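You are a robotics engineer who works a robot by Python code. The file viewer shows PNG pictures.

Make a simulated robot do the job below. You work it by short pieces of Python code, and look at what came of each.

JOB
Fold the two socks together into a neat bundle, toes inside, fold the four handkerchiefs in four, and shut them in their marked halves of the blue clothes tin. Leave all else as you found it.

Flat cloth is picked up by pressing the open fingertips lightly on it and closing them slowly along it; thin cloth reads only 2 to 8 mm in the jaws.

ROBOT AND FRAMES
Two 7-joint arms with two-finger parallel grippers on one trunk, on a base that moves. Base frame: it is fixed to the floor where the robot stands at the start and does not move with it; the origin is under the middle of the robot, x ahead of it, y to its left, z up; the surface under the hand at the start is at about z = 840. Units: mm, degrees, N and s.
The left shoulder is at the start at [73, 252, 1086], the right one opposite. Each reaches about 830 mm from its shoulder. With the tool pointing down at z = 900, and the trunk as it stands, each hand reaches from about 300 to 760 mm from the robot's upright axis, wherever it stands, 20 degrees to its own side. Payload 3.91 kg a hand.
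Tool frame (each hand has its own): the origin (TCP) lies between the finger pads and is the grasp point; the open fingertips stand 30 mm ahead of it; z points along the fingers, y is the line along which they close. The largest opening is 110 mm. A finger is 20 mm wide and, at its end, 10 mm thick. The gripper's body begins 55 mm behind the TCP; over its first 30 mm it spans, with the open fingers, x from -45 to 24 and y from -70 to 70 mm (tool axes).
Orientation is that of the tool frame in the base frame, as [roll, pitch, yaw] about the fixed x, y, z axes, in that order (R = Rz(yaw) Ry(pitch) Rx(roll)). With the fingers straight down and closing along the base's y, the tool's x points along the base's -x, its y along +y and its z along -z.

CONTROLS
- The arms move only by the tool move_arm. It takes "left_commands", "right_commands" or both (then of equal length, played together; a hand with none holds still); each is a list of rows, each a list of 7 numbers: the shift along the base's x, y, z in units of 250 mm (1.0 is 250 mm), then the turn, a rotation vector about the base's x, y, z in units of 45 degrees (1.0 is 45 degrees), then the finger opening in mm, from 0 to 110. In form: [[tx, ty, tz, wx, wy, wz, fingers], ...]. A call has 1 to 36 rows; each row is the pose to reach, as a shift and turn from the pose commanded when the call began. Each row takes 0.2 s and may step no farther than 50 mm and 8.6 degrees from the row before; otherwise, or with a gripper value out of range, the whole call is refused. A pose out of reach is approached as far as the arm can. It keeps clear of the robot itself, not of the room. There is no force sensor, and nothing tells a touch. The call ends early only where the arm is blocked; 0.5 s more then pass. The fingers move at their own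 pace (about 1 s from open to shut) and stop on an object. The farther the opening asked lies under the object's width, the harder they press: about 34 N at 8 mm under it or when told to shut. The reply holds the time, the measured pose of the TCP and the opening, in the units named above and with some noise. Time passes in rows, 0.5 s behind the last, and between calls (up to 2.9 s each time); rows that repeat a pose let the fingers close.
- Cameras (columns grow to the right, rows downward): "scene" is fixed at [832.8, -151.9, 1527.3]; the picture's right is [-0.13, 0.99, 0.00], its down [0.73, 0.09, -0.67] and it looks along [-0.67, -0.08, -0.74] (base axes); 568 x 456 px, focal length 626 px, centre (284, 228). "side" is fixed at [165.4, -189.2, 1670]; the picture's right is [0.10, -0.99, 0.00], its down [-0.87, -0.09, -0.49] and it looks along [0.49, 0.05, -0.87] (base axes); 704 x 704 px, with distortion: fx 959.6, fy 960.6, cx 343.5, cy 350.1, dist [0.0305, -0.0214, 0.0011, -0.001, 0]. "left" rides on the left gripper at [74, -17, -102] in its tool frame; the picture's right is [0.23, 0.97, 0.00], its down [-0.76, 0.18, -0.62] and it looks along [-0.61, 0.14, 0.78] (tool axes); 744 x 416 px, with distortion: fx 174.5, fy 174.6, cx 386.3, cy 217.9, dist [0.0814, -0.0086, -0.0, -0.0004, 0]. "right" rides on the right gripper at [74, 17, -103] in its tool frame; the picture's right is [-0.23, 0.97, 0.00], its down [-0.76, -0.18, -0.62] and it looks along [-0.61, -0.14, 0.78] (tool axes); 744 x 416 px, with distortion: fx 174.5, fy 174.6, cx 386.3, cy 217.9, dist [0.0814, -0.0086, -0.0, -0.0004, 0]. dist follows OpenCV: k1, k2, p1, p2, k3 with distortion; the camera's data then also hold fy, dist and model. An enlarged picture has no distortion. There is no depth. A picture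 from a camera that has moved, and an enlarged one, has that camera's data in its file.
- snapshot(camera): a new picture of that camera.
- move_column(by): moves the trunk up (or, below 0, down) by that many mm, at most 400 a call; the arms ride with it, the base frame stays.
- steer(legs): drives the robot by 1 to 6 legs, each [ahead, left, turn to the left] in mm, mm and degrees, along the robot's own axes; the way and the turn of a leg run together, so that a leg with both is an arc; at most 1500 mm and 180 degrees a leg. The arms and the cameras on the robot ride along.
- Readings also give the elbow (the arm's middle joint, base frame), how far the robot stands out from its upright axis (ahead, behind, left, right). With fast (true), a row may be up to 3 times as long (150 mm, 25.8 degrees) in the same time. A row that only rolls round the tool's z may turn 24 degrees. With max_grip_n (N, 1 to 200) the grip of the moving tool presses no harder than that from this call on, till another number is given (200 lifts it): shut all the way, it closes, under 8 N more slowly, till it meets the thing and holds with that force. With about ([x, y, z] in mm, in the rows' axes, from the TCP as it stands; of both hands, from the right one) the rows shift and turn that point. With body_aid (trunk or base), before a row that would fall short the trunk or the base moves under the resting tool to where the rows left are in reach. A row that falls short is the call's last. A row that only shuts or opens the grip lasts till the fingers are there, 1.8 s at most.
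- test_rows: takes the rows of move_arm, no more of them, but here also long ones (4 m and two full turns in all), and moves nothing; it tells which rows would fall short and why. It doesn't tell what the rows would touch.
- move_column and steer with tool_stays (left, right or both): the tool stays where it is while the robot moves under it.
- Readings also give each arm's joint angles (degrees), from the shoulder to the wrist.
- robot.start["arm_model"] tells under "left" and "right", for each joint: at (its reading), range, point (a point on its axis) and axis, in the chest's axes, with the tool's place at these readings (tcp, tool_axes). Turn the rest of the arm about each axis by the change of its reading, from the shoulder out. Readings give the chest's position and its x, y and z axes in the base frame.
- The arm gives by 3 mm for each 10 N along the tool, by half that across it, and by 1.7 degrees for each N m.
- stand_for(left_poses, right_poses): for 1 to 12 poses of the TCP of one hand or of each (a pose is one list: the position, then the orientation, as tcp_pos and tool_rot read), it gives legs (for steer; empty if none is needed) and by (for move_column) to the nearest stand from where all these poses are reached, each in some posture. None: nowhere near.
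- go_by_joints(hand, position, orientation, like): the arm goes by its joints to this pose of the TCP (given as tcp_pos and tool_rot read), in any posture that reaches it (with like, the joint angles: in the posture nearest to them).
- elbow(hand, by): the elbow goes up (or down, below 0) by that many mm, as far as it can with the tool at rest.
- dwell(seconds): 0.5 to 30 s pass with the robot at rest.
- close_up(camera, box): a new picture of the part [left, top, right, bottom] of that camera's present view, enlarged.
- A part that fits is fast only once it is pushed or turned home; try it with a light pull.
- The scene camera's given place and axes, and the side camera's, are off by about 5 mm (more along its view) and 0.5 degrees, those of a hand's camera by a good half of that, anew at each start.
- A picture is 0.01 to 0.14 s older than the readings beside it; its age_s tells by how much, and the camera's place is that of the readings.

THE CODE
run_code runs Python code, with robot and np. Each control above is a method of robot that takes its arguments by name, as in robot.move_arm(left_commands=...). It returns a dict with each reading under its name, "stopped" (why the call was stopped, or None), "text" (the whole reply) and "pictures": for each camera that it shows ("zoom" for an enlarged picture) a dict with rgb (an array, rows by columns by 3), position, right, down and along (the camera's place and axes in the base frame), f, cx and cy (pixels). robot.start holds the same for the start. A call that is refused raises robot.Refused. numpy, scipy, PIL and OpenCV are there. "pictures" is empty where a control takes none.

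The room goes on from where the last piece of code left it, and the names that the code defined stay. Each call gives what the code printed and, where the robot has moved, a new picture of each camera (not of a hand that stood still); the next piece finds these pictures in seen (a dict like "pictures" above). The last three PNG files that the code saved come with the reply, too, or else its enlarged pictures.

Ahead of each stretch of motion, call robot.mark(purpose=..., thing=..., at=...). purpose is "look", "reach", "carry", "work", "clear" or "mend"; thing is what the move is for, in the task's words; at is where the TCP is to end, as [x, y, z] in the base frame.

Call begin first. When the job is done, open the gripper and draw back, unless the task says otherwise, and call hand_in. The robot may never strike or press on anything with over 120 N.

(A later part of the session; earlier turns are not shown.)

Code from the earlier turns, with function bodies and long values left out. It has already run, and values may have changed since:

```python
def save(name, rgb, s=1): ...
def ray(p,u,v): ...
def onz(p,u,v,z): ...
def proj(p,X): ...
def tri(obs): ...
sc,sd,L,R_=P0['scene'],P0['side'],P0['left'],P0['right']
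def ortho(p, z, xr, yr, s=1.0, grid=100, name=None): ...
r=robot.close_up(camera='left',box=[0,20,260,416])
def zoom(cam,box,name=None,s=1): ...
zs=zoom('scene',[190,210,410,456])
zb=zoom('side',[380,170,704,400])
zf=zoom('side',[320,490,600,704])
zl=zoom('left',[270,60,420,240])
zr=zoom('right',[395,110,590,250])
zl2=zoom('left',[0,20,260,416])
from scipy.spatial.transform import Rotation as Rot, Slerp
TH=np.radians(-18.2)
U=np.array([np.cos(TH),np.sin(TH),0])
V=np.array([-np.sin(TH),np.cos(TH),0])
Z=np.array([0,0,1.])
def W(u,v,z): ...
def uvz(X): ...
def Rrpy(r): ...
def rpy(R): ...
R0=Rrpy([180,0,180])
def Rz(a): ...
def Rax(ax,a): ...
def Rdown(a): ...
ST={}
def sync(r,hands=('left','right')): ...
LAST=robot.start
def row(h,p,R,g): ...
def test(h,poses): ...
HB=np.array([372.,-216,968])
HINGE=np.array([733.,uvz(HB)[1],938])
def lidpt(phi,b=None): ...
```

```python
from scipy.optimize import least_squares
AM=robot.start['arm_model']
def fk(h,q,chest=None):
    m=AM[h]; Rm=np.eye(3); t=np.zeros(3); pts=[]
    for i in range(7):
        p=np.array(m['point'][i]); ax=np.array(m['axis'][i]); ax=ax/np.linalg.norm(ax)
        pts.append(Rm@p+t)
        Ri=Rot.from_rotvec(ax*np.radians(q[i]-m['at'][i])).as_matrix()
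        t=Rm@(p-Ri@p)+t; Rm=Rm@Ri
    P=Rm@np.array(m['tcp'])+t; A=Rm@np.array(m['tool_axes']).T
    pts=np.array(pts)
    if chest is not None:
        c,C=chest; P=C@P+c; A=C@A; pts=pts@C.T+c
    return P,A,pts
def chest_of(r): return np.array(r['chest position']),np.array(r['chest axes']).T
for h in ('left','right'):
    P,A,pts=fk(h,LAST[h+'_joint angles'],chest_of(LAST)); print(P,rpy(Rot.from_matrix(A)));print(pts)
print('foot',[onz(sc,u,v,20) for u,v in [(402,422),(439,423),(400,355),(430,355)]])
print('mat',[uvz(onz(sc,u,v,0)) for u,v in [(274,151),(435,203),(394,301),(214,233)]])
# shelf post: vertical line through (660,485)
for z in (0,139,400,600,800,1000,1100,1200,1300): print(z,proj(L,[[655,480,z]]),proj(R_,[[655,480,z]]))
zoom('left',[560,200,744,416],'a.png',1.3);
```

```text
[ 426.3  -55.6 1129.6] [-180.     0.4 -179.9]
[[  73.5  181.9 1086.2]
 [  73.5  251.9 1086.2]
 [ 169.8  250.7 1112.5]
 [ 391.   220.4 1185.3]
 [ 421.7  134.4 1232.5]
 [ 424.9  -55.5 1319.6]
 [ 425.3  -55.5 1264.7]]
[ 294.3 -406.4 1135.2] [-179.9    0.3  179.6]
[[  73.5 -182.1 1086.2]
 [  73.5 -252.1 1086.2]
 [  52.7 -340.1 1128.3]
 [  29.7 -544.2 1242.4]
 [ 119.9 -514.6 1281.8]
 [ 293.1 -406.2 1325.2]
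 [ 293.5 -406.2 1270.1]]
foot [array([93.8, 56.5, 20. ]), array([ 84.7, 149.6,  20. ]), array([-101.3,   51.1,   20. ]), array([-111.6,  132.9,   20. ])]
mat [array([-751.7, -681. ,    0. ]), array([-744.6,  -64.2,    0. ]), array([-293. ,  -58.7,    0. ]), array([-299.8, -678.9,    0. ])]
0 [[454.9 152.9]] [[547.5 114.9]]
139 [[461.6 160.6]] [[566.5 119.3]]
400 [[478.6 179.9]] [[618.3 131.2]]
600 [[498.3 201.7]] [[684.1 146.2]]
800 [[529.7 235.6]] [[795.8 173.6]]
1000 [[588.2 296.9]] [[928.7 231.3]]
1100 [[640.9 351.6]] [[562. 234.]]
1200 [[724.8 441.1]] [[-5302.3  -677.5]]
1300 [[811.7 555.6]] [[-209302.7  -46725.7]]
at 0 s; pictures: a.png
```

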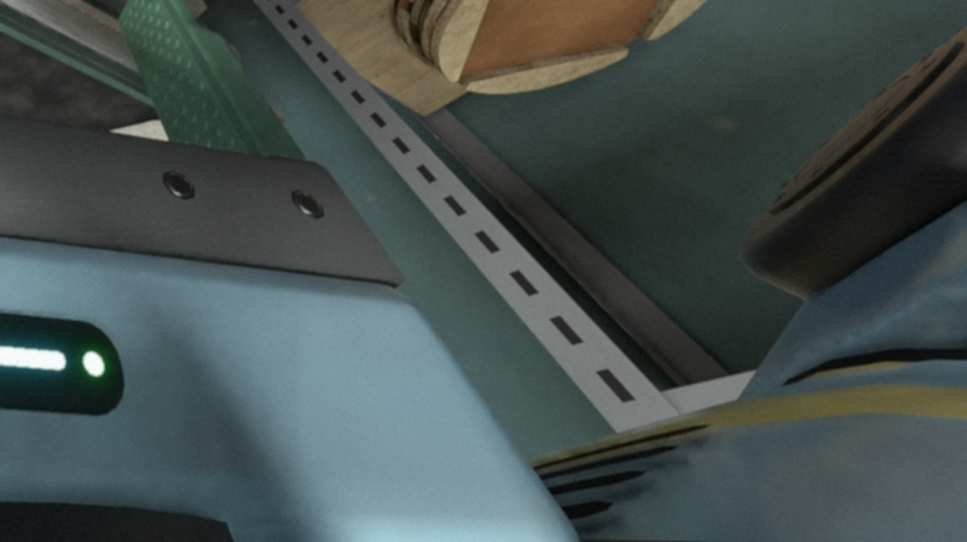

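```python
def onplane(p,u,v,n,c):
    o,d=ray(p,u,v); return o+d*(c-o@n)/(d@n)
for uu in (650,690,730):
    print(uu,[uvz(onplane(zl2,a/1.3,b/1.3,U,uu)) for a,b in [(86,240),(45,178),(40,292),(5,225)]])
def ik(h,p,R,q0,chest,w=0.02,elb=None):
    lo,hi=np.array(AM[h]['range']).T; Rm=R.as_matrix(); q0=np.clip(np.array(q0,float),lo+1.01,hi-1.01)
    def f(q):
        P,A,pts=fk(h,q,chest)
        e=[P-p,np.degrees(Rot.from_matrix(A@Rm.T).as_rotvec())*3,w*(q-q0)]
        return np.concatenate(e)
    s=least_squares(f,q0,bounds=(lo+1,hi-1),max_nfev=60)
    P,A,pts=fk(h,s.x,chest)
    return s.x,np.linalg.norm(s.fun[:3]),np.linalg.norm(s.fun[3:6])/3,pts
def chest_at(u,v,head,dx=56,z=1096,pitch=30.7):
    Rb=Rz(head).as_matrix(); return W(u,v,z)+Rb@np.array([dx,0,0]),Rb@Rax([0,1,0],pitch).as_matrix()
def follow(h,poses,q,chest,pr=True):
    for p,R in poses:
        q,e,er,pts=ik(h,p,R,q,chest)
        if pr: print(uvz(p),'err',round(e,1),round(er,1),'q',q.round(0),'elb',uvz(pts[3]).round(0))
    return q
for st in [(150,100),(170,160)]:
  for a in (-90,):
    ch=chest_at(*st,-18.2,30,1240,12)
    poses=[(HB+[0,0,200],Rdown(a/2)),(HB+[0,0,80],Rdown(a))]+[(lidpt(f)+[0,0,15],Rdown(a)) for f in range(0,111,15)]
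    print(st,a);follow('right',poses,LAST['right_joint angles'],ch)
```

```text
650 [array([ 650. , -215. , 1046.7]), array([ 650. , -282. , 1002.4]), array([ 650. , -191.7, 1095.2]), array([ 650. , -250. , 1054.8])]
690 [array([ 690. , -250.2, 1021.6]), array([ 690. , -326.3,  971.3]), array([ 690. , -223.6, 1076.9]), array([ 690. , -290. , 1030.8])]
730 [array([ 730. , -285.3,  996.6]), array([ 730. , -370.7,  940.2]), array([ 730. , -255.6, 1058.5]), array([ 730. , -330. , 1006.9])]
(150, 100) -90
[ 420.9  -89.  1168. ] err 0.3 0.1 q [ -1. 146.  38. 143. 137. -57. 110.] elb [ 288. -323. 1509.]
[ 420.9  -89.  1048. ] err 13.5 5.6 q [-30. 146.  39. 143. 109. -50. 171.] elb [ 408. -323. 1433.]
[420.9 -89.  983. ] err 13.9 9.1 q [-39. 146.  31. 142.  96. -42. 171.] elb [ 436. -325. 1397.]
[ 439.3  -89.  1062.8] err 5.5 2.3 q [-26. 146.  38. 143. 110. -50. 171.] elb [ 395. -323. 1446.]
[ 477.7  -89.  1135.1] err 0.0 0.0 q [-20. 142.  45. 136. 122. -62. 161.] elb [ 362. -343. 1457.]
[ 533.5  -89.  1194.9] err 0.0 0.0 q [-20. 143.  49. 120. 129. -72. 150.] elb [ 364. -335. 1462.]
[ 602.9  -89.  1238.3] err 0.0 0.0 q [-27. 146.  56. 102. 129. -83. 142.] elb [ 396. -318. 1449.]
[ 681.2  -89.  1262.3] err 7.7 2.7 q [ -54.  146.   90.   83.  109. -103.  142.] elb [ 466. -313. 1357.]
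[ 763.   -89.  1265.1] err 34.5 12.6 q [-56. 146.  90.  75. 104. -94. 133.] elb [ 471. -313. 1346.]
[ 842.8  -89.  1246.7] err 60.7 22.2 q [-60. 146.  90.  70.  99. -82. 127.] elb [ 478. -313. 1325.]
(170, 160) -90
[ 420.9  -89.  1168. ] err 13.8 4.2 q [ 10. 143.  21. 143. 141. -61.  93.] elb [ 256. -285. 1506.]
[ 420.9  -89.  1048. ] err 27.2 9.9 q [-22. 138.  25. 143. 114. -52. 156.] elb [ 385. -304. 1434.]
[420.9 -89.  983. ] err 23.0 8.4 q [-38. 137.  25. 143.  92. -48. 170.] elb [ 431. -308. 1378.]
[ 439.3  -89.  1062.8] err 18.6 6.7 q [-28. 127.  38. 143. 108. -66. 161.] elb [ 376. -348. 1383.]
[ 477.7  -89.  1135.1] err 0.0 0.0 q [-18. 124.  44. 141. 116. -73. 158.] elb [ 341. -355. 1402.]
[ 533.5  -89.  1194.9] err 0.0 0.0 q [-18. 129.  49. 125. 124. -80. 148.] elb [ 352. -336. 1422.]
[ 602.9  -89.  1238.3] err 0.0 0.0 q [-23. 136.  52. 107. 127. -85. 139.] elb [ 382. -304. 1437.]
[ 681.2  -89.  1262.3] err 0.0 0.0 q [-30. 145.  54.  86. 128. -89. 128.] elb [ 425. -261. 1438.]
[ 763.   -89.  1265.1] err 12.9 4.6 q [ -56.  146.   90.   69.  103. -104.  127.] elb [ 490. -253. 1348.]
[ 842.8  -89.  1246.7] err 40.4 14.9 q [-59. 146.  90.  64.  98. -91. 121.] elb [ 497. -253. 1329.]
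at 0 s; pictures: none, as the robot has not moved
```

```python
zoom('scene',[0,150,100,250],'a.png',1.3);
zoom('right',[0,40,150,280],'b.png',1.3);
zoom('side',[0,0,200,120],'c.png',1.3);
```

```text
at 0 s; pictures: a.png, b.png, c.png
```

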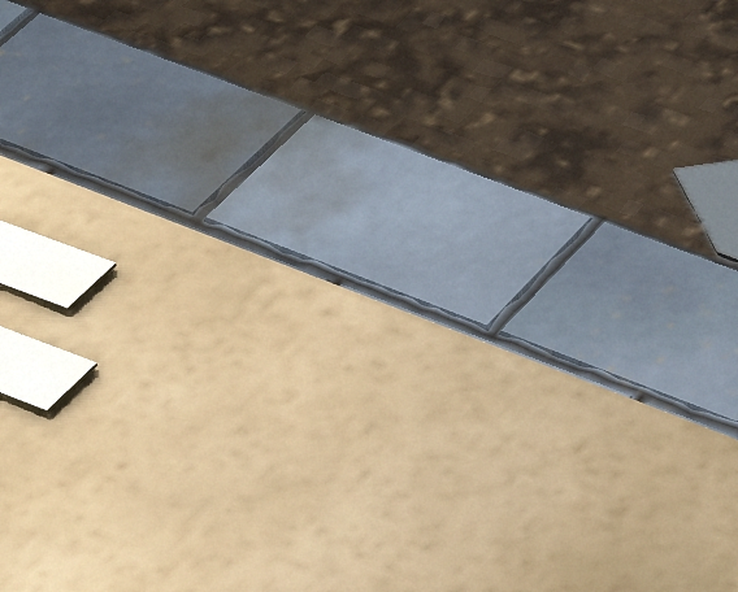

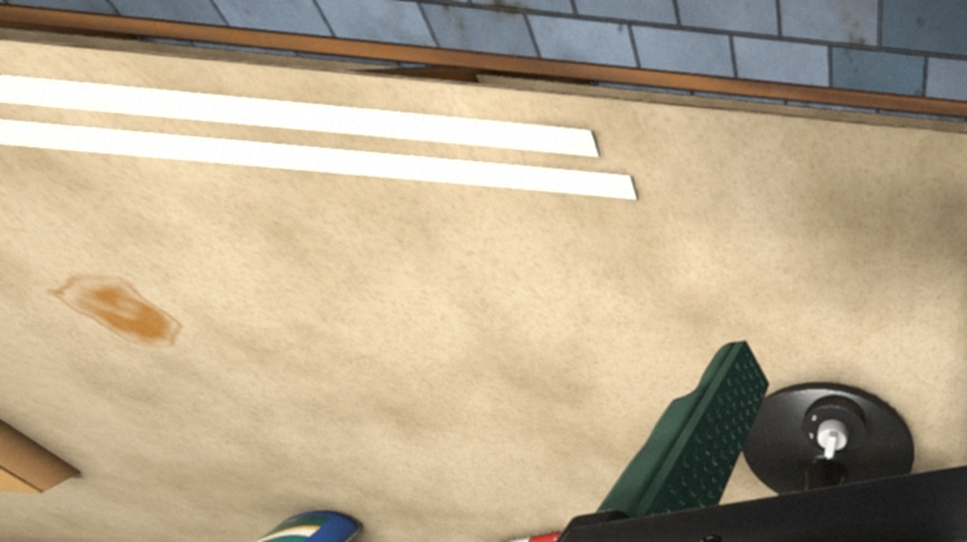

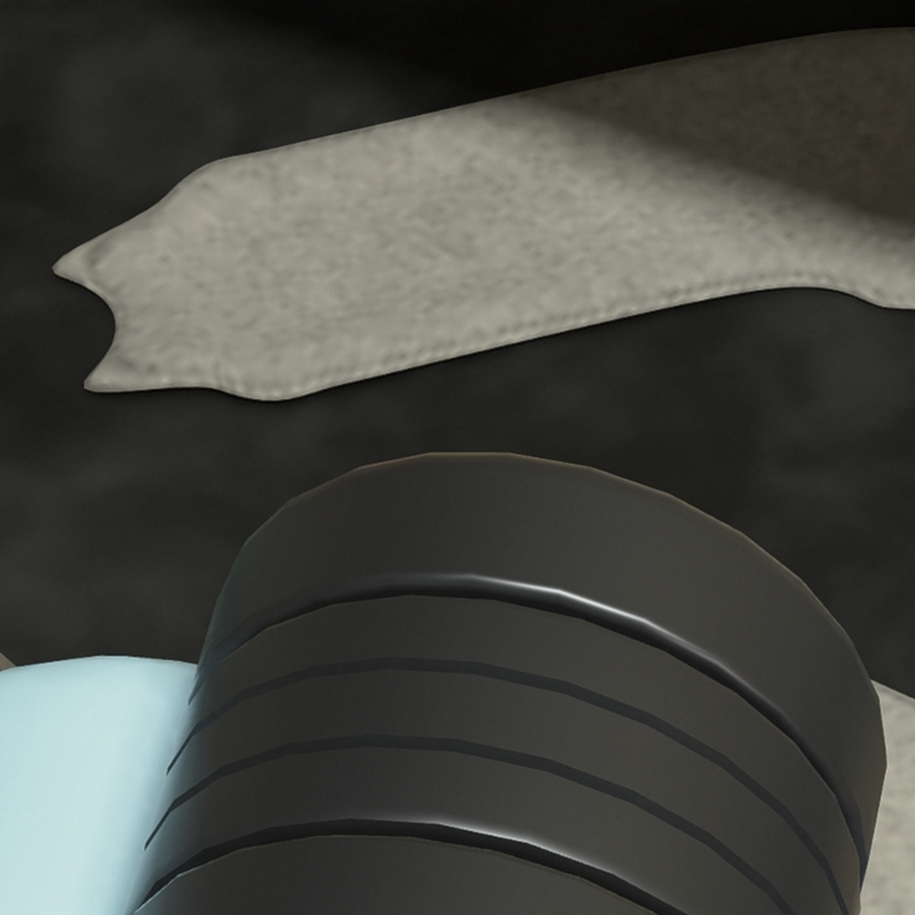

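```python
def show(r,keys=('left','right')):
    print('t',r['time_s'],'stopped',r['stopped'],'base',r['robot x, y, heading'],'chest',r['chest position'],'travel',r['trunk travel left (down, up)'],'out',r['stands out'])
    for h in keys:
        print(h,'uvz',uvz(r[h+'_tcp_pos']),'cmd',uvz(ST[h][0]),'rot',r[h+'_tool_rot'],'g',r[h+'_grip_width'],'elb',uvz(r[h+'_elbow']).round(0),'q',np.round(r[h+'_joint angles']))
def seg_len(a,b,ms,md):
    return max(np.linalg.norm(b[0]-a[0])/ms,np.degrees((b[1]*a[1].inv()).magnitude())/md,1e-6)
def plan(paths,ms=42,md=7.5,ease=True,nmin=1):
    # paths: {hand:[(p,R,g),...]} with equal numbers of waypoints; returns per-hand lists of poses
    hs=list(paths); K=len(paths[hs[0]])
    wp={h:[tuple(ST[h])]+[(np.asarray(p,float),R,g) for p,R,g in paths[h]] for h in hs}
    Ls=np.array([max(seg_len(wp[h][i],wp[h][i+1],ms,md) for h in hs) for i in range(K)])
    cum=np.r_[0,np.cumsum(Ls)]; T=cum[-1]
    if ease and T>1.5:
        n=max(int(np.ceil(T+1.0)),nmin,3); st=np.ones(n); st[0]=0.55; st[-1]=0.45
    else:
        n=max(int(np.ceil(T)),nmin); st=np.ones(n)
    ts=np.cumsum(st)/st.sum()*T
    out={h:[] for h in hs}
    for t in ts:
        i=min(np.searchsorted(cum,t-1e-9)-1,K-1); i=max(i,0); f=np.clip((t-cum[i])/Ls[i],0,1)
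        for h in hs:
            a,b=wp[h][i],wp[h][i+1]
            R=Rot.from_rotvec((b[1]*a[1].inv()).as_rotvec()*f)*a[1]
            out[h].append((a[0]+(b[0]-a[0])*f,R,a[2]+(b[2]-a[2])*f))
    return out
PICS=[]
def play(poses,quiet=False,**kw):
    global LAST
    hs=list(poses); n=len(poses[hs[0]]); i=0
    while i<n:
        m=min(36,n-i)
        if 36<n-i<46: m=(n-i)//2
        # keep each call's total turn under 170 deg
        while m>1 and max(np.degrees((poses[h][j][1]*ST[h][1].inv()).magnitude()) for h in hs for j in range(i,i+m))>170: m-=1
        r=robot.move_arm(**{h+'_commands':[row(h,*x) for x in poses[h][i:i+m]] for h in hs},**kw); LAST=r
        for h in hs: ST[h]=list(poses[h][i+m-1])
        i+=m
        if r['stopped'] or 'short' in r['text']:
            print('!!',r['text']); sync(r,hs); return r
    if not quiet: show(r,hs)
    return r
def go(ms=42,md=7.5,nmin=1,quiet=False,ease=True,kw={},**paths): return play(plan(paths,ms,md,ease,nmin),quiet,**kw)
def tst(ms=42,md=7.5,**paths):
    ps=plan(paths,ms,md); n=len(next(iter(ps.values()))); idx=np.unique(np.linspace(0,n-1,min(n,36)).round().astype(int))
    print(n,'rows;',robot.test_rows(**{h+'_commands':[row(h,*ps[h][i]) for i in idx] for h in ps})['text'])
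def mark(purpose,thing,at): robot.mark(purpose=purpose,thing=thing,at=[float(round(x,1)) for x in at])
RL=Rz(0)*Rax([0,1,0],-72)*R0; RR=Rz(-105)*Rax([0,1,0],-55)*R0
print(RL.as_matrix(),RR.as_matrix())
pl=[(np.array([530,170,1230.]),RL,110)]; pr=[(np.array([200,-600,1200.]),RR,110)]
tst(left=pl,right=pr)
ps=plan(dict(left=pl,right=pr))
for h in ps: follow(h,[(p,R) for p,R,g in ps[h]][1::3],LAST[h+'_joint angles'],chest_of(LAST))
```

```text
[[-0.3 -0.   1. ]
 [ 0.   1.   0. ]
 [-1.   0.  -0.3]] [[ 0.1  1.  -0.2]
 [ 0.6 -0.3 -0.8]
 [-0.8  0.  -0.6]]
17 rows; left hand would fall short: row 5, 6, 7, 8, 9, 10, 11, 12, 13, 14, 15, 16, 17 (row 5: the arm would meet the robot's body; short by 12.0 mm and 3.0 degrees; another posture of the arm reaches the last pose; with body_aid the robot looks for a place from which the rows are in reach)
[ 425.   104.5 1138.6] err 0.0 0.0 q [ 138.    3.  -67.   88.   99. -114.   88.] elb [ 294.  354. 1194.]
[ 430.2  150.7 1157.6] err 0.0 0.0 q [ 140.   11.  -67.   97.   91. -113.   86.] elb [ 274.  394. 1206.]
[ 435.5  196.9 1176.6] err 0.0 0.0 q [ 141.   19.  -68.  106.   82. -110.   83.] elb [ 249.  434. 1211.]
[ 440.8  243.1 1195.5] err 0.0 0.0 q [ 142.   27.  -68.  114.   72. -107.   79.] elb [ 220.  472. 1209.]
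[ 446.1  289.3 1214.5] err 0.0 0.0 q [ 142.   36.  -70.  120.   60. -101.   76.] elb [ 187.  508. 1198.]
[ 450.4  327.  1230. ] err 0.0 0.0 q [140.  43. -71. 124.  49. -94.  73.] elb [ 159.  535. 1183.]
[ 403.5 -315.  1141.5] err 0.0 0.0 q [  64.  120.    1.  125.  126. -102.   39.] elb [ 175. -510. 1244.]
[ 398.1 -354.9 1153.6] err 0.0 0.0 q [  72.  127.   -6.  127.  118. -101.   50.] elb [ 131. -505. 1254.]
[ 392.7 -394.9 1165.8] err 0.0 0.0 q [  75.  133.  -11.  129.  110. -100.   63.] elb [  98. -493. 1266.]
[ 387.3 -434.9 1177.9] err 0.0 0.0 q [  75.  138.  -16.  130.  100. -100.   77.] elb [  78. -479. 1280.]
[ 381.8 -474.9 1190.1] err 0.0 0.0 q [  73.  142.  -20.  129.   91. -102.   92.] elb [  73. -466. 1295.]
[ 377.4 -507.5 1200. ] err 0.0 0.0 q [  69.  144.  -24.  127.   85. -104.  105.] elb [  79. -457. 1307.]
at 0 s; pictures: scene, side
```

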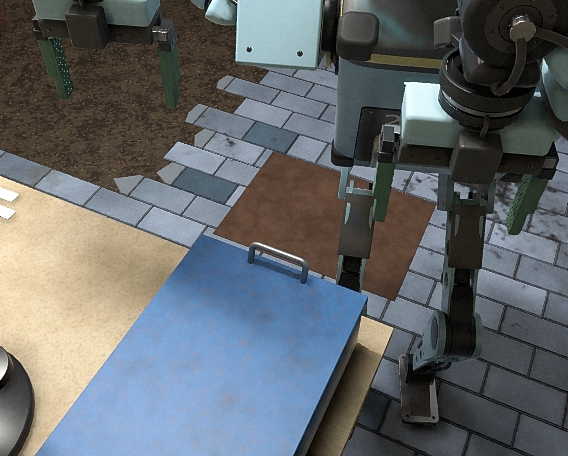

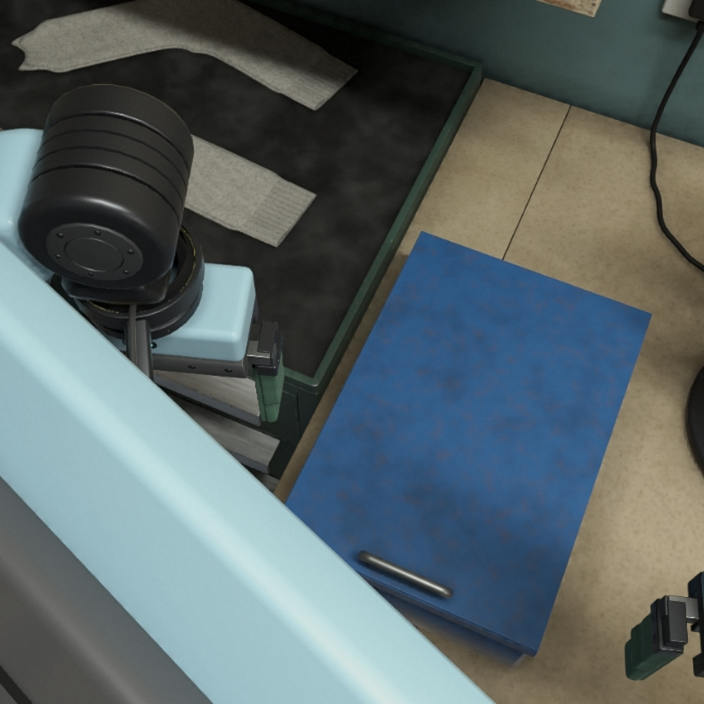

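```python
RL=Rz(0)*Rax([0,1,0],-65)*R0
for tgt in ([640,130,1160.],[620,180,1150.],[660,100,1200.]):
    pl=[(np.array(tgt),RL,110)]
    tst(left=pl,right=pr)
ps=plan(dict(left=[(np.array([640,130,1160.]),RL,110)]))
for h in ps: follow(h,[(p,R) for p,R,g in ps[h]][1::3],LAST[h+'_joint angles'],chest_of(LAST))
```

```text
17 rows; every row is in reach
17 rows; every row is in reach
17 rows; every row is in reach
[ 447.2  122.4 1134.2] err 0.0 0.0 q [ 137.    5.  -68.   87.   94. -112.   84.] elb [ 291.  364. 1193.]
[ 495.6  203.4 1144.6] err 0.0 0.0 q [ 138.   17.  -73.   97.   76. -104.   76.] elb [ 262.  426. 1193.]
[ 544.   284.3 1155. ] err 0.0 0.0 q [136.  28. -78. 103.  55. -90.  71.] elb [ 229.  479. 1175.]
at 0 s; pictures: scene, side
```

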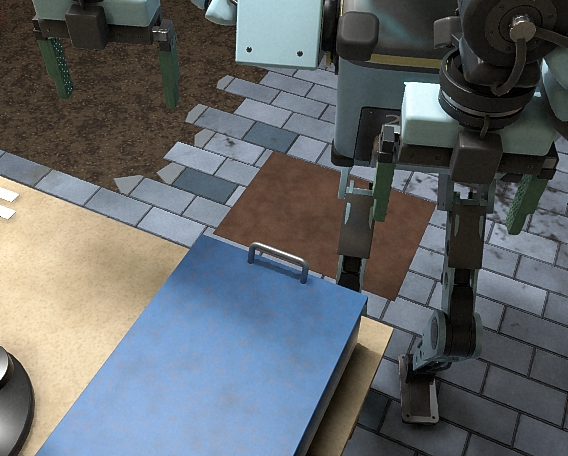

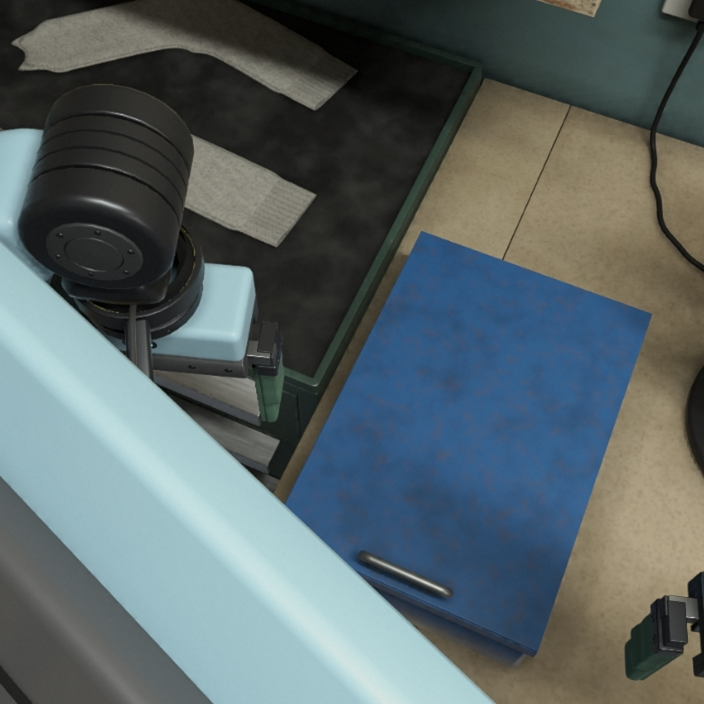

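```python
mark('look','handkerchiefs and room over the socks',[620,180,1150])
r=go(left=[(np.array([620,180,1150.]),RL,110)],right=pr)
```

```text
t 3.9 stopped None base [-1.0, -1.0, 0.5] chest [56.3, -0.1, 1096.7] travel [-350.0, 164.0] out [660.0, 310.0, 520.0, 640.0]
left uvz [ 533.   364.3 1149.7] cmd [ 532.8  364.6 1150. ] rot [179.9, 65.0, -180.0] g 110.0 elb [ 163.  534. 1180.] q [141.  43. -90. 112.  48. -76.  75.]
right uvz [ 377.3 -507.5 1200.1] cmd [ 377.4 -507.5 1200. ] rot [-179.8, 55.0, 75.1] g 110.0 elb [  81. -465. 1300.] q [  70.  142.  -23.  127.   84. -107.  105.]
at 4 s; pictures: scene, right, left, side
```

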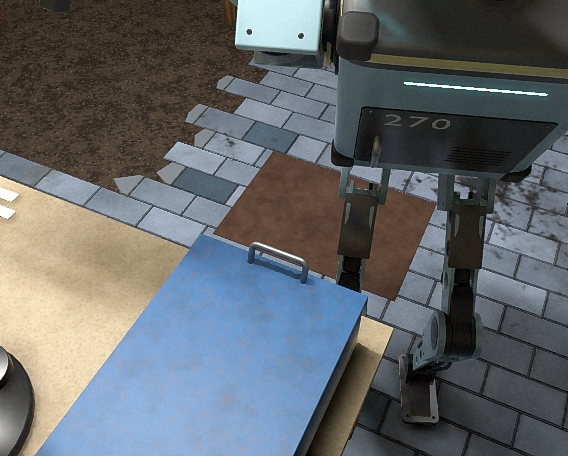

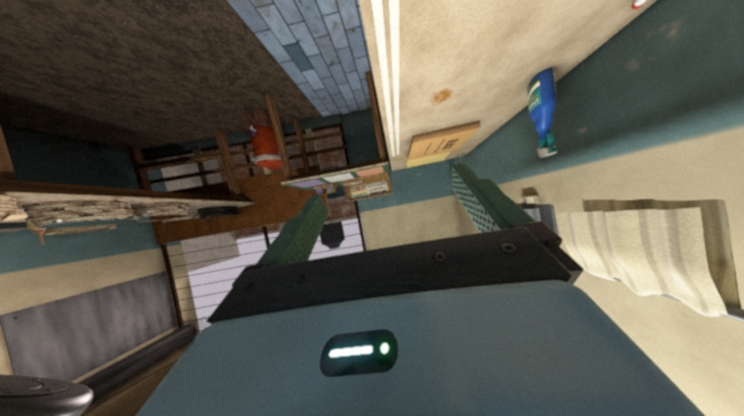

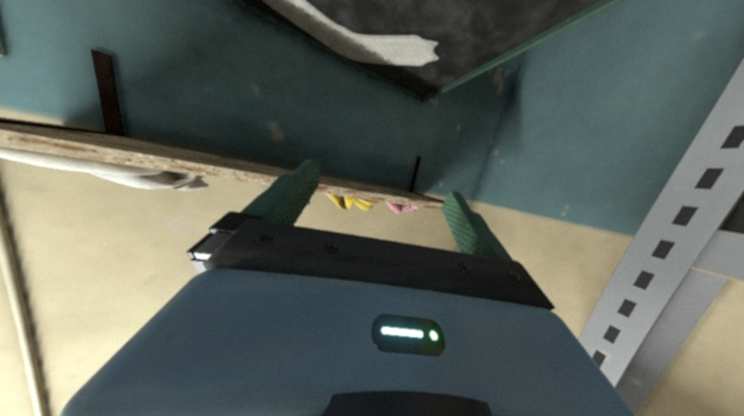

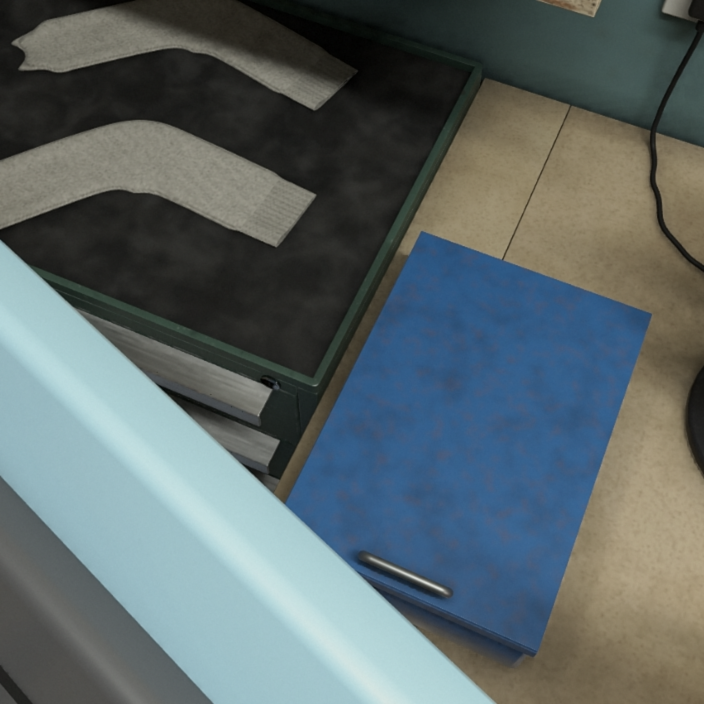

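```python
P1=dict(seen)
def zflip(cam,box,name,s=1.3):
    p=zoom(cam,box); save(name,p['rgb'][::-1,::-1],s); return p
z1=zflip('right',[270,135,410,225],'a.png',1.5)
z2=zflip('right',[0,60,460,340],'b.png',1.5)
z3=zflip('left',[0,20,520,260],'c.png',1.5)
```

```text
at 4 s; pictures: a.png, b.png, c.png
```

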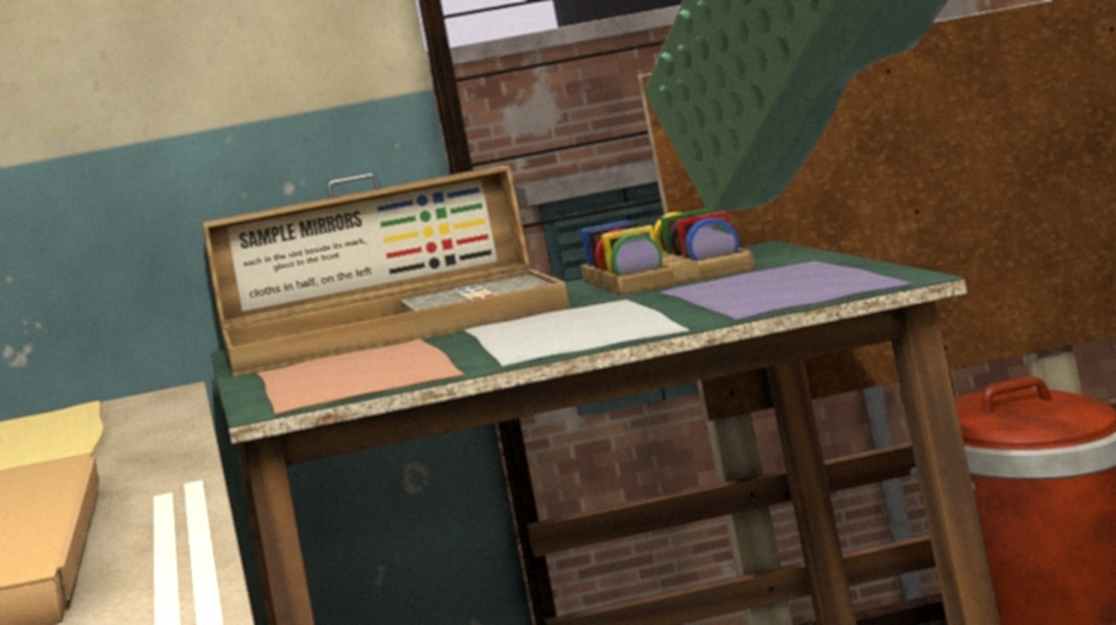

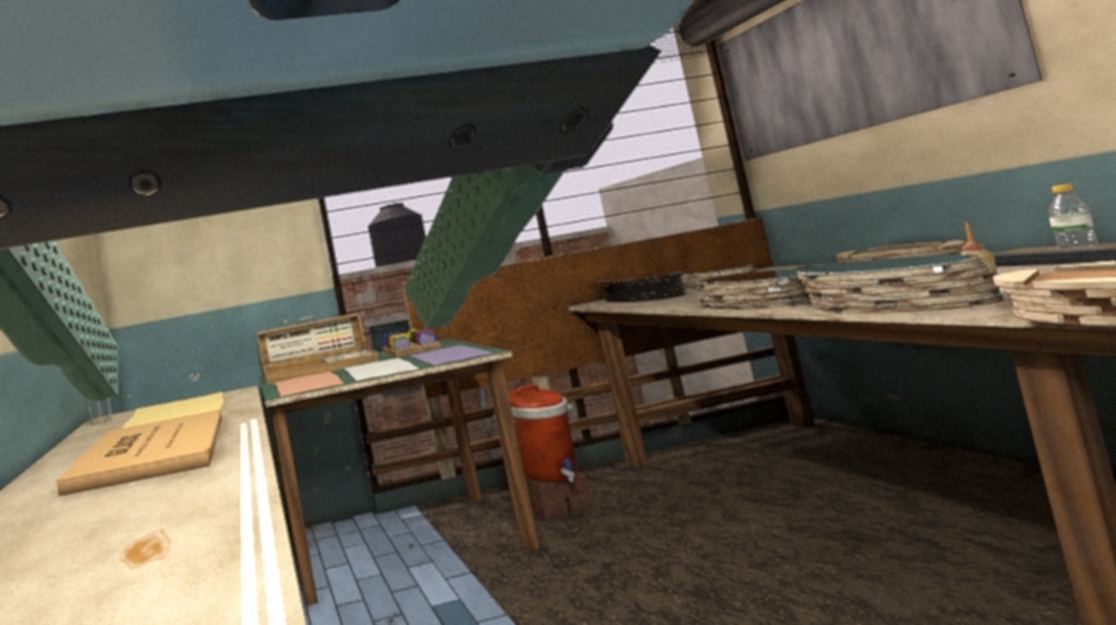

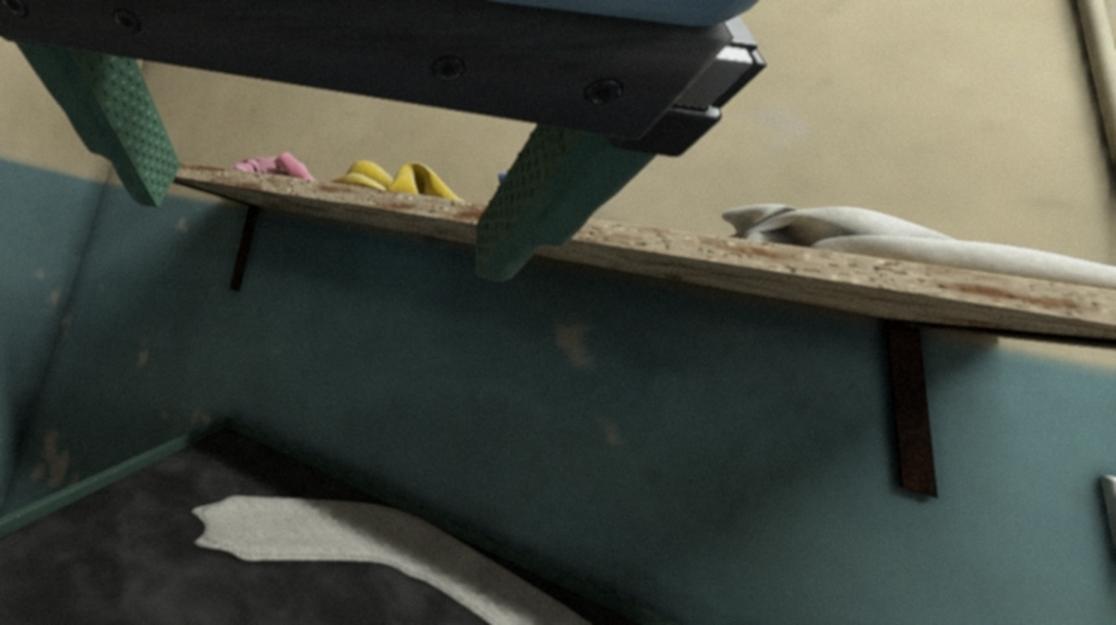

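```python
z4=zflip('right',[385,115,495,185],'a.png',1.5)
z5=zflip('right',[290,160,400,205],'b.png',1.5)
z6=zflip('left',[290,170,450,235],'c.png',1.5)
print('yellow',[uvz(onz(z4,a,b,840)) for a,b in [(0,0)]])
```

```text
yellow [array([  362.6, -1080.4,   840. ])]
at 4 s; pictures: a.png, b.png, c.png
```

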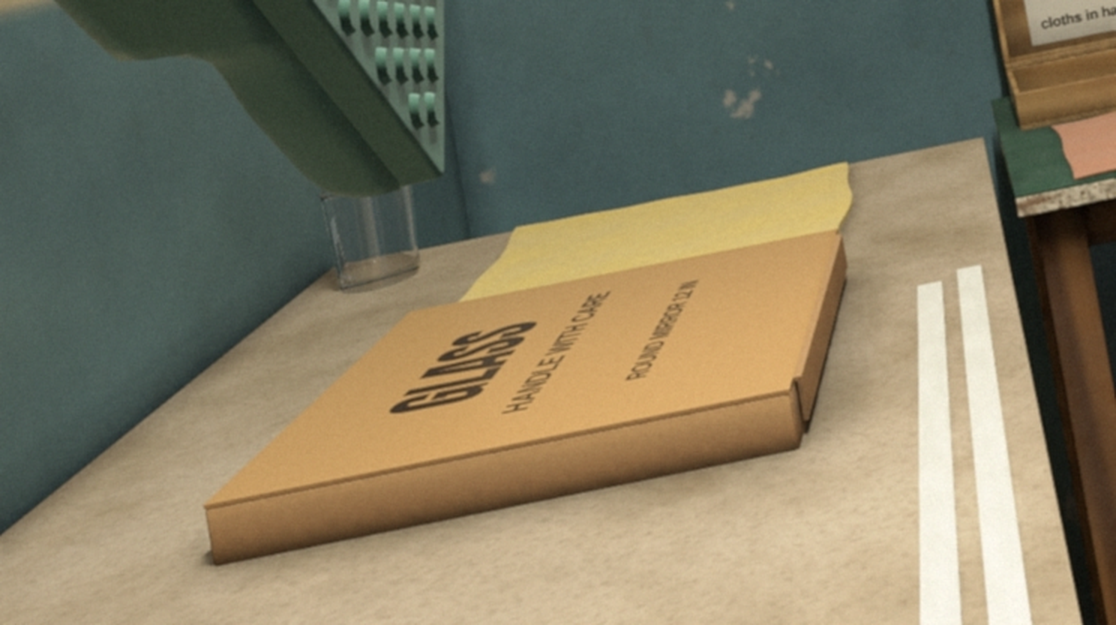

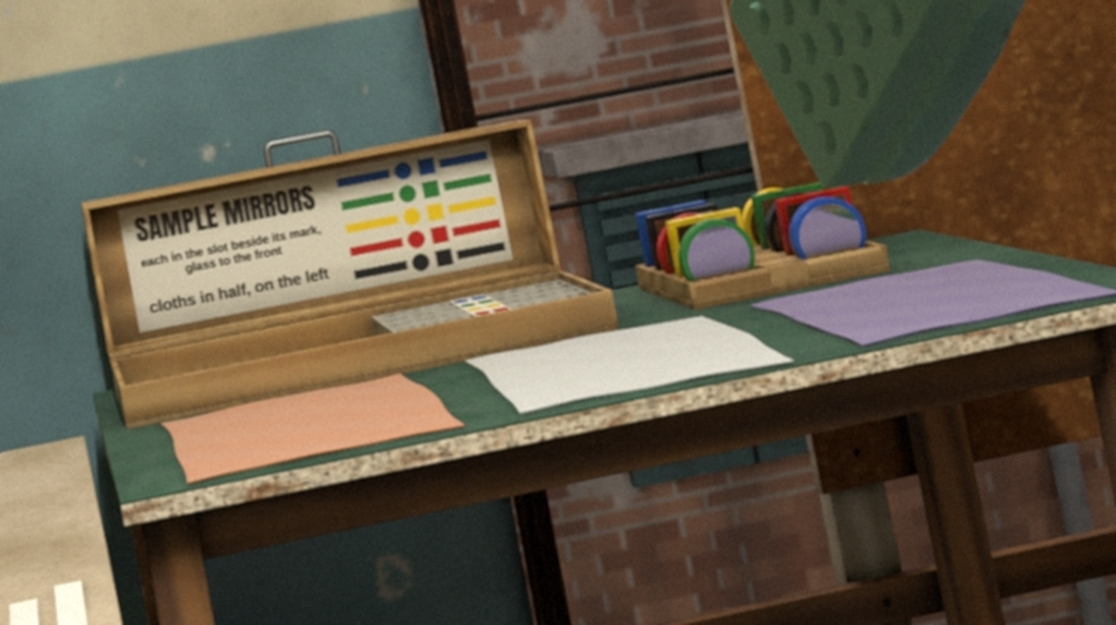

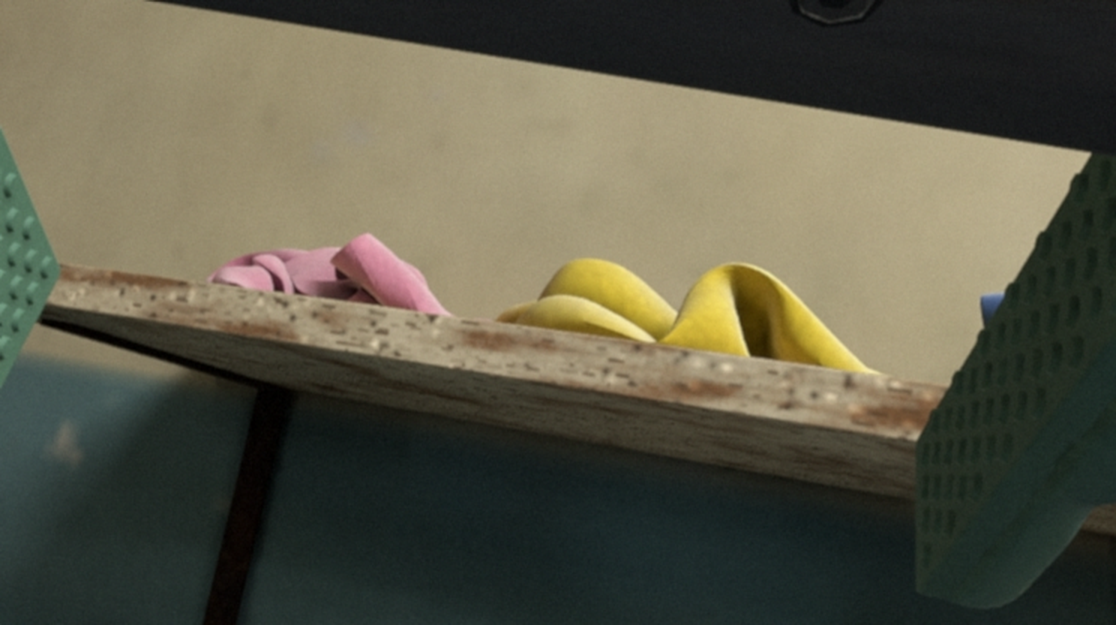

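```python
z7=zflip('right',[0,120,260,270],'a.png',1.5)
z8=zflip('left',[0,30,240,230],'b.png',1.5)
z9=zflip('right',[470,30,744,340],'c.png',1.5)
```

```text
at 4 s; pictures: a.png, b.png, c.png
```

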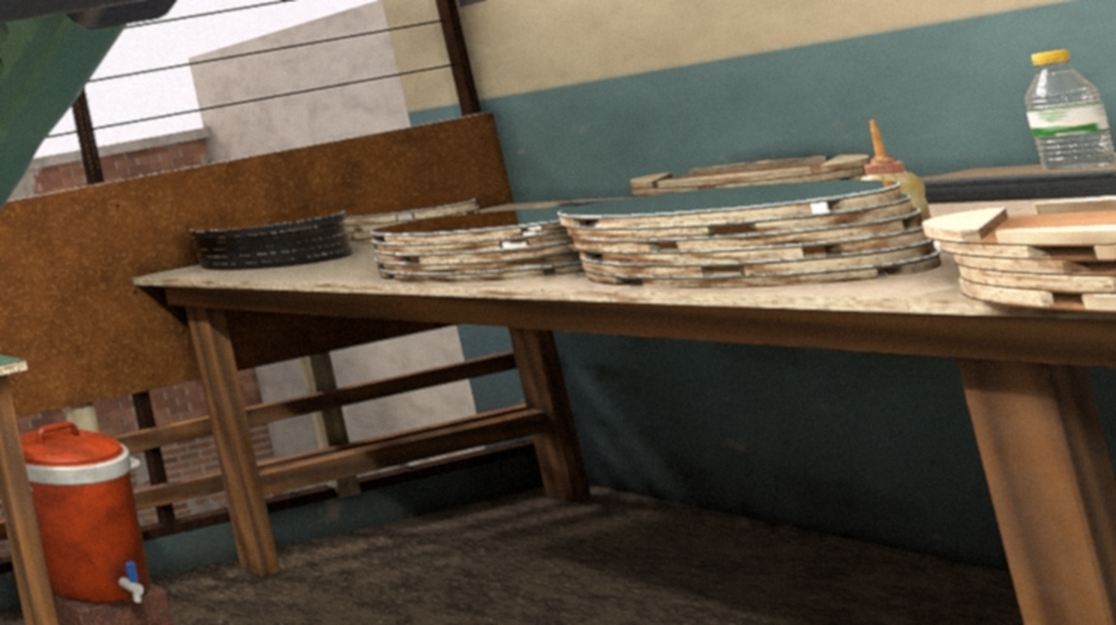

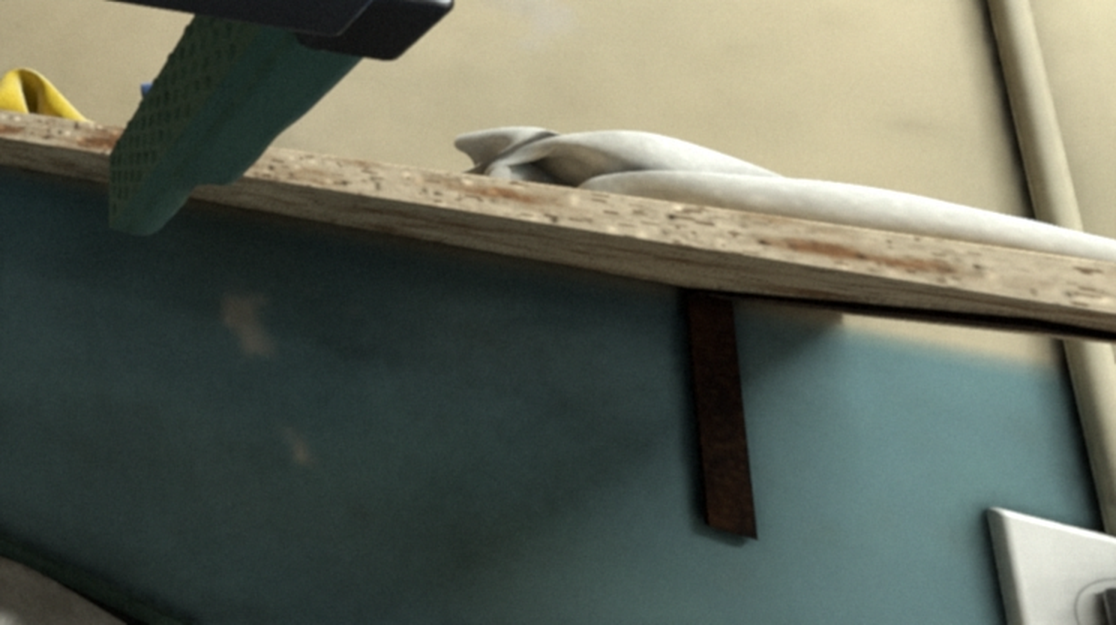

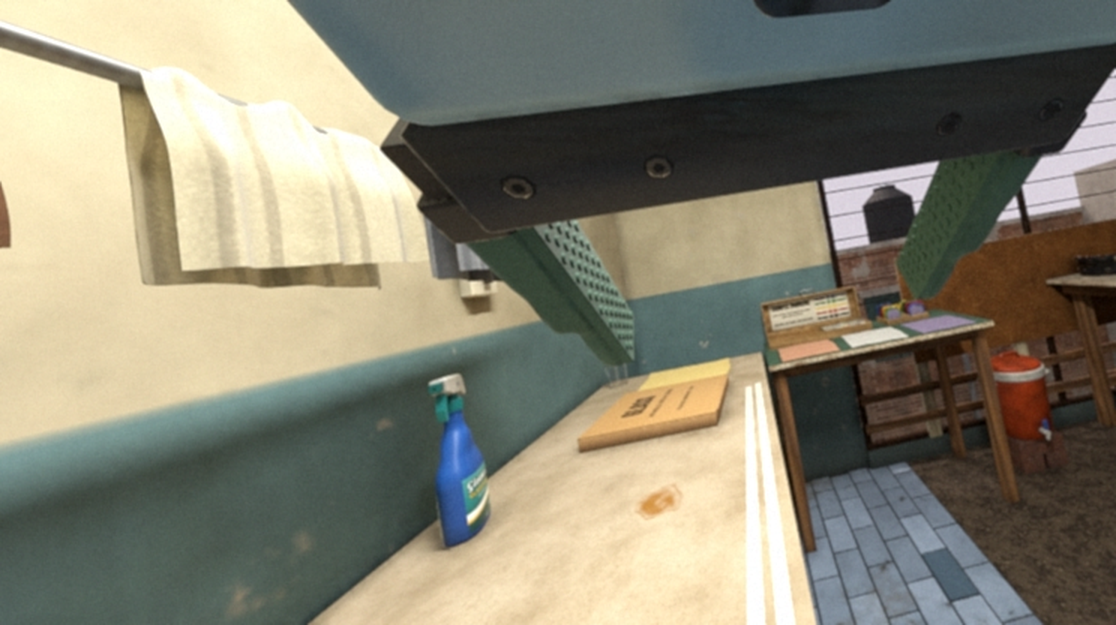

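```python
def fl(p,a,b,s=1.5):
    h,w=p['rgb'].shape[:2]; return (w-1-a/s,h-1-b/s)
print('wall u',uvz(onz(sd,486,78,840)),uvz(onz(sd,703,147,840)))
print('cam',uvz(P1['left']['position']))
uw=1045
for nm,p,a,b in [('bracket top',z8,710,292),('bracket bot',z8,732,535),('shelf rear right',z8,843,320),('bracket2 top',z6,272,388),('socket',z8,992,510)]:
    print(nm,uvz(onplane(p,*fl(p,a,b),U,uw)))
zb_=uvz(onplane(z8,*fl(z8,710,292),U,uw))[2]
for nm,p,a,b in [('front bottom',z8,1100,310),('front bottom',z8,500,215),('front bottom',z6,900,440),('front left',z6,50,305)]:
    print(nm,uvz(onz(p,*fl(p,a,b),zb_)), [uvz(onplane(p,*fl(p,a,b),U,uu)) for uu in (800,850)])
print('post',[uvz(onplane(P1['left'],a,b,V,660)) for a,b in [(744,60),(590,350),(744,170),(625,370)]])
print('cab back-left corner',uvz(onz(P1['left'],423,98,855)),uvz(onz(P1['left'],615,0,855)))
print('toe',tri([(P1['left'],438,42),(sd,12,43)]),tri([(P1['left'],438,57),(sd,19,69)]),tri([(P1['left'],438,42),(sd,19,69)]),tri([(P1['left'],438,57),(sd,12,43)]))
```

```text
wall u [1045.1   60.3  840. ] [1044.9 -197.9  840. ]
cam [ 421.5  309.6 1124.7]
bracket top [1045.   -28.9 1164.7]
bracket bot [1045.   -28.6 1020.3]
shelf rear right [1045.   -84.9 1162.5]
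bracket2 top [1045.   708.3 1159.5]
socket [1045.  -129.7 1073.1]
front bottom [ 777.2   30.  1164.7] [array([ 800. ,   12.1, 1167.2]), array([ 850. ,  -27.2, 1172.8])]
front bottom [ 786.5  172.8 1164.7] [array([ 800. ,  167.7, 1166.1]), array([ 850. ,  149. , 1171.6])]
front bottom [ 805.6  342.7 1164.7] [array([ 800. ,  342.2, 1164.1]), array([ 850. ,  346.5, 1169.3])]
front left [ 830.5  690.3 1164.7] [array([ 800. ,  661.9, 1161.7]), array([ 850. ,  708.4, 1166.6])]
post [array([494.7, 660. , 966.5]), array([ 484.2,  660. , 1283.7]), array([ 464.4,  660. , 1060.5]), array([ 459.4,  660. , 1280.3])]
cab back-left corner [1003.7  640.8  855. ] [608.6 658.3 855. ]
toe (array([996.7, 281.7, 829.2]), [22.5, 22.5]) (array([940.2, 263.7, 867.8]), [0.3, 0.3]) (array([952.7, 265.5, 845.7]), [10.2, 10.2]) (array([992.4, 283.2, 845.9]), [11.3, 11.3])
at 4 s; pictures: none, as the robot has not moved
```

```python
zk=zoom('scene',[300,60,568,440],'a.png',1.5)
sc=P1['scene']
for a,b in [(465,180),(463,235),(462,268),(460,300),(452,335),(420,420)]:
    print((a,b),onplane(sc,a,b,np.array([0,1.,0]),100))
for a,b in [(332,160),(360,110),(340,90)]:
    print((a,b),[onplane(sc,a,b,np.array([0,1.,0]),y) for y in (-130,-160)])
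print('rail',[uvz(onz(R_,435,103,z)) for z in (200,500,700,760)])
```

```text
(465, 180) [-150.   100.   638.8]
(463, 235) [-43.9 100.  586.5]
(462, 268) [ 18.6 100.  557.9]
(460, 300) [ 71.4 100.  523. ]
(452, 335) [ 96.9 100.  436.9]
(420, 420) [ 88.5 100.   31.8]
(332, 160) [array([1721.6, -130. , 2309. ]), array([ 504.1, -160. , 1238.2])]
(360, 110) [array([-152. , -130. ,  793.3]), array([1197. , -160. , 1798.8])]
(340, 90) [array([1957.6, -130. , 2317.6]), array([ 416.8, -160. , 1235. ])]
rail [array([427.6, -54.6, 200. ]), array([ 399.2, -125.7,  500. ]), array([ 380.3, -173. ,  700. ]), array([ 374.7, -187.2,  760. ])]
at 4 s; pictures: a.png
```

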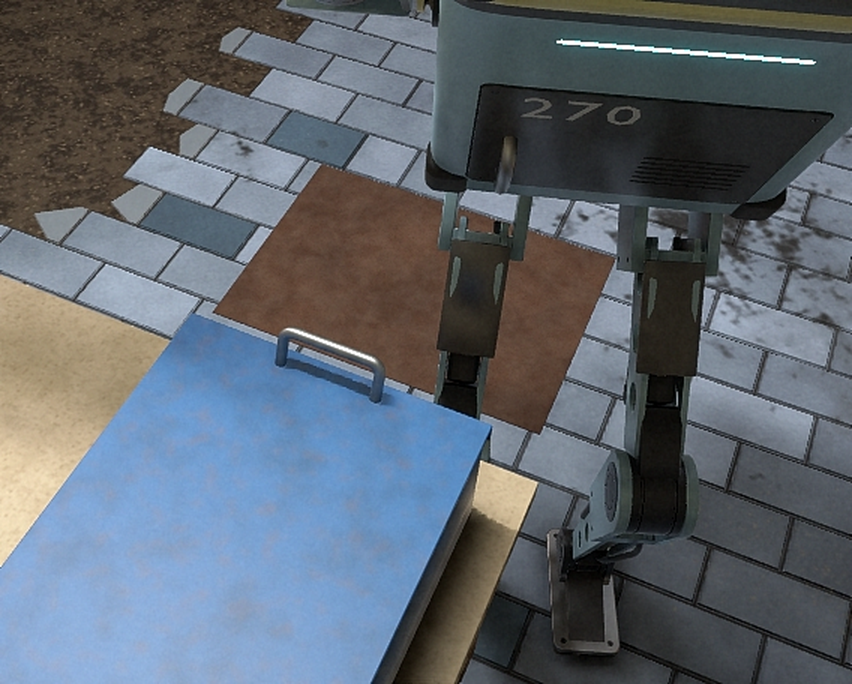

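```python
def pose6(p,R): return list(map(float,np.r_[p,rpy(R)]))
def lidpose(f,beta,a=90,follow=0.0,ahead=12):
    # beta>0: the hand leans to the left (+v); follow: turn with the lid about v
    R=Rax(V,follow)*Rax(U,-beta)*Rdown(a)
    return lidpt(f)-R.as_matrix()[:,2]*ahead,R
print(uvz(lidpose(0,45)[1].as_matrix().T))
def standfor(**kw):
    r=robot.stand_for(**{h+'_poses':[pose6(*x[:2]) for x in ps] for h,ps in kw.items()})
    if not r.get('legs') and r.get('legs')!=[]: print(r['text']); return
    x,y,hd=LAST['robot x, y, heading']
    for a,l,t in r['legs']:
        c,s=np.cos(np.radians(hd+t/2)),np.sin(np.radians(hd+t/2)); x+=a*c-l*s;y+=a*s+l*c;hd+=t
    print(r['text'].replace('\n',' '),'-> uv',uvz([x,y,0]),'heading',hd)
for b in (35,45,60):
    print('left',b); standfor(left=[lidpose(f,b,90,f*0.1) for f in (0,20,40,60,80,100)])
    print('right',b); standfor(right=[lidpose(f,-b,-90,f*0.1) for f in (0,20,40,60,80,100)])
print('left var'); standfor(left=[lidpose(f,35+f*0.45,90,f*0.1) for f in (0,20,40,60,80,100)])
```

```text
[[-0.  -0.7  0.7]
 [-1.   0.   0. ]
 [-0.  -0.7 -0.7]]
left 35
legs: [[225.0, 75.0, 0.0], [0.0, 0.0, -60.0]] by: 100.0 -> uv [188.4 141.9   0. ] heading -59.5
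right 35
legs: [[300.0, 150.0, 0.0], [0.0, 0.0, 15.0]] by: 100.0 -> uv [235.4 237.    0. ] heading 15.5
left 45
legs: [[300.0, 150.0, 0.0], [0.0, 0.0, -60.0]] by: 100.0 -> uv [235.4 237.    0. ] heading -59.5
right 45
legs: [[300.0, 150.0, 0.0]] by: 100.0 -> uv [235.4 237.    0. ] heading 0.5
left 60
legs: [[300.0, 150.0, 0.0], [0.0, 0.0, -60.0]] by: 100.0 -> uv [235.4 237.    0. ] heading -59.5
right 60
legs: [[225.0, 75.0, 0.0], [0.0, 0.0, 30.0]] by: 100.0 -> uv [188.4 141.9   0. ] heading 30.5
left var
legs: [[225.0, 75.0, 0.0], [0.0, 0.0, -60.0]] by: 100.0 -> uv [188.4 141.9   0. ] heading -59.5
at 4 s; pictures: scene, side
```

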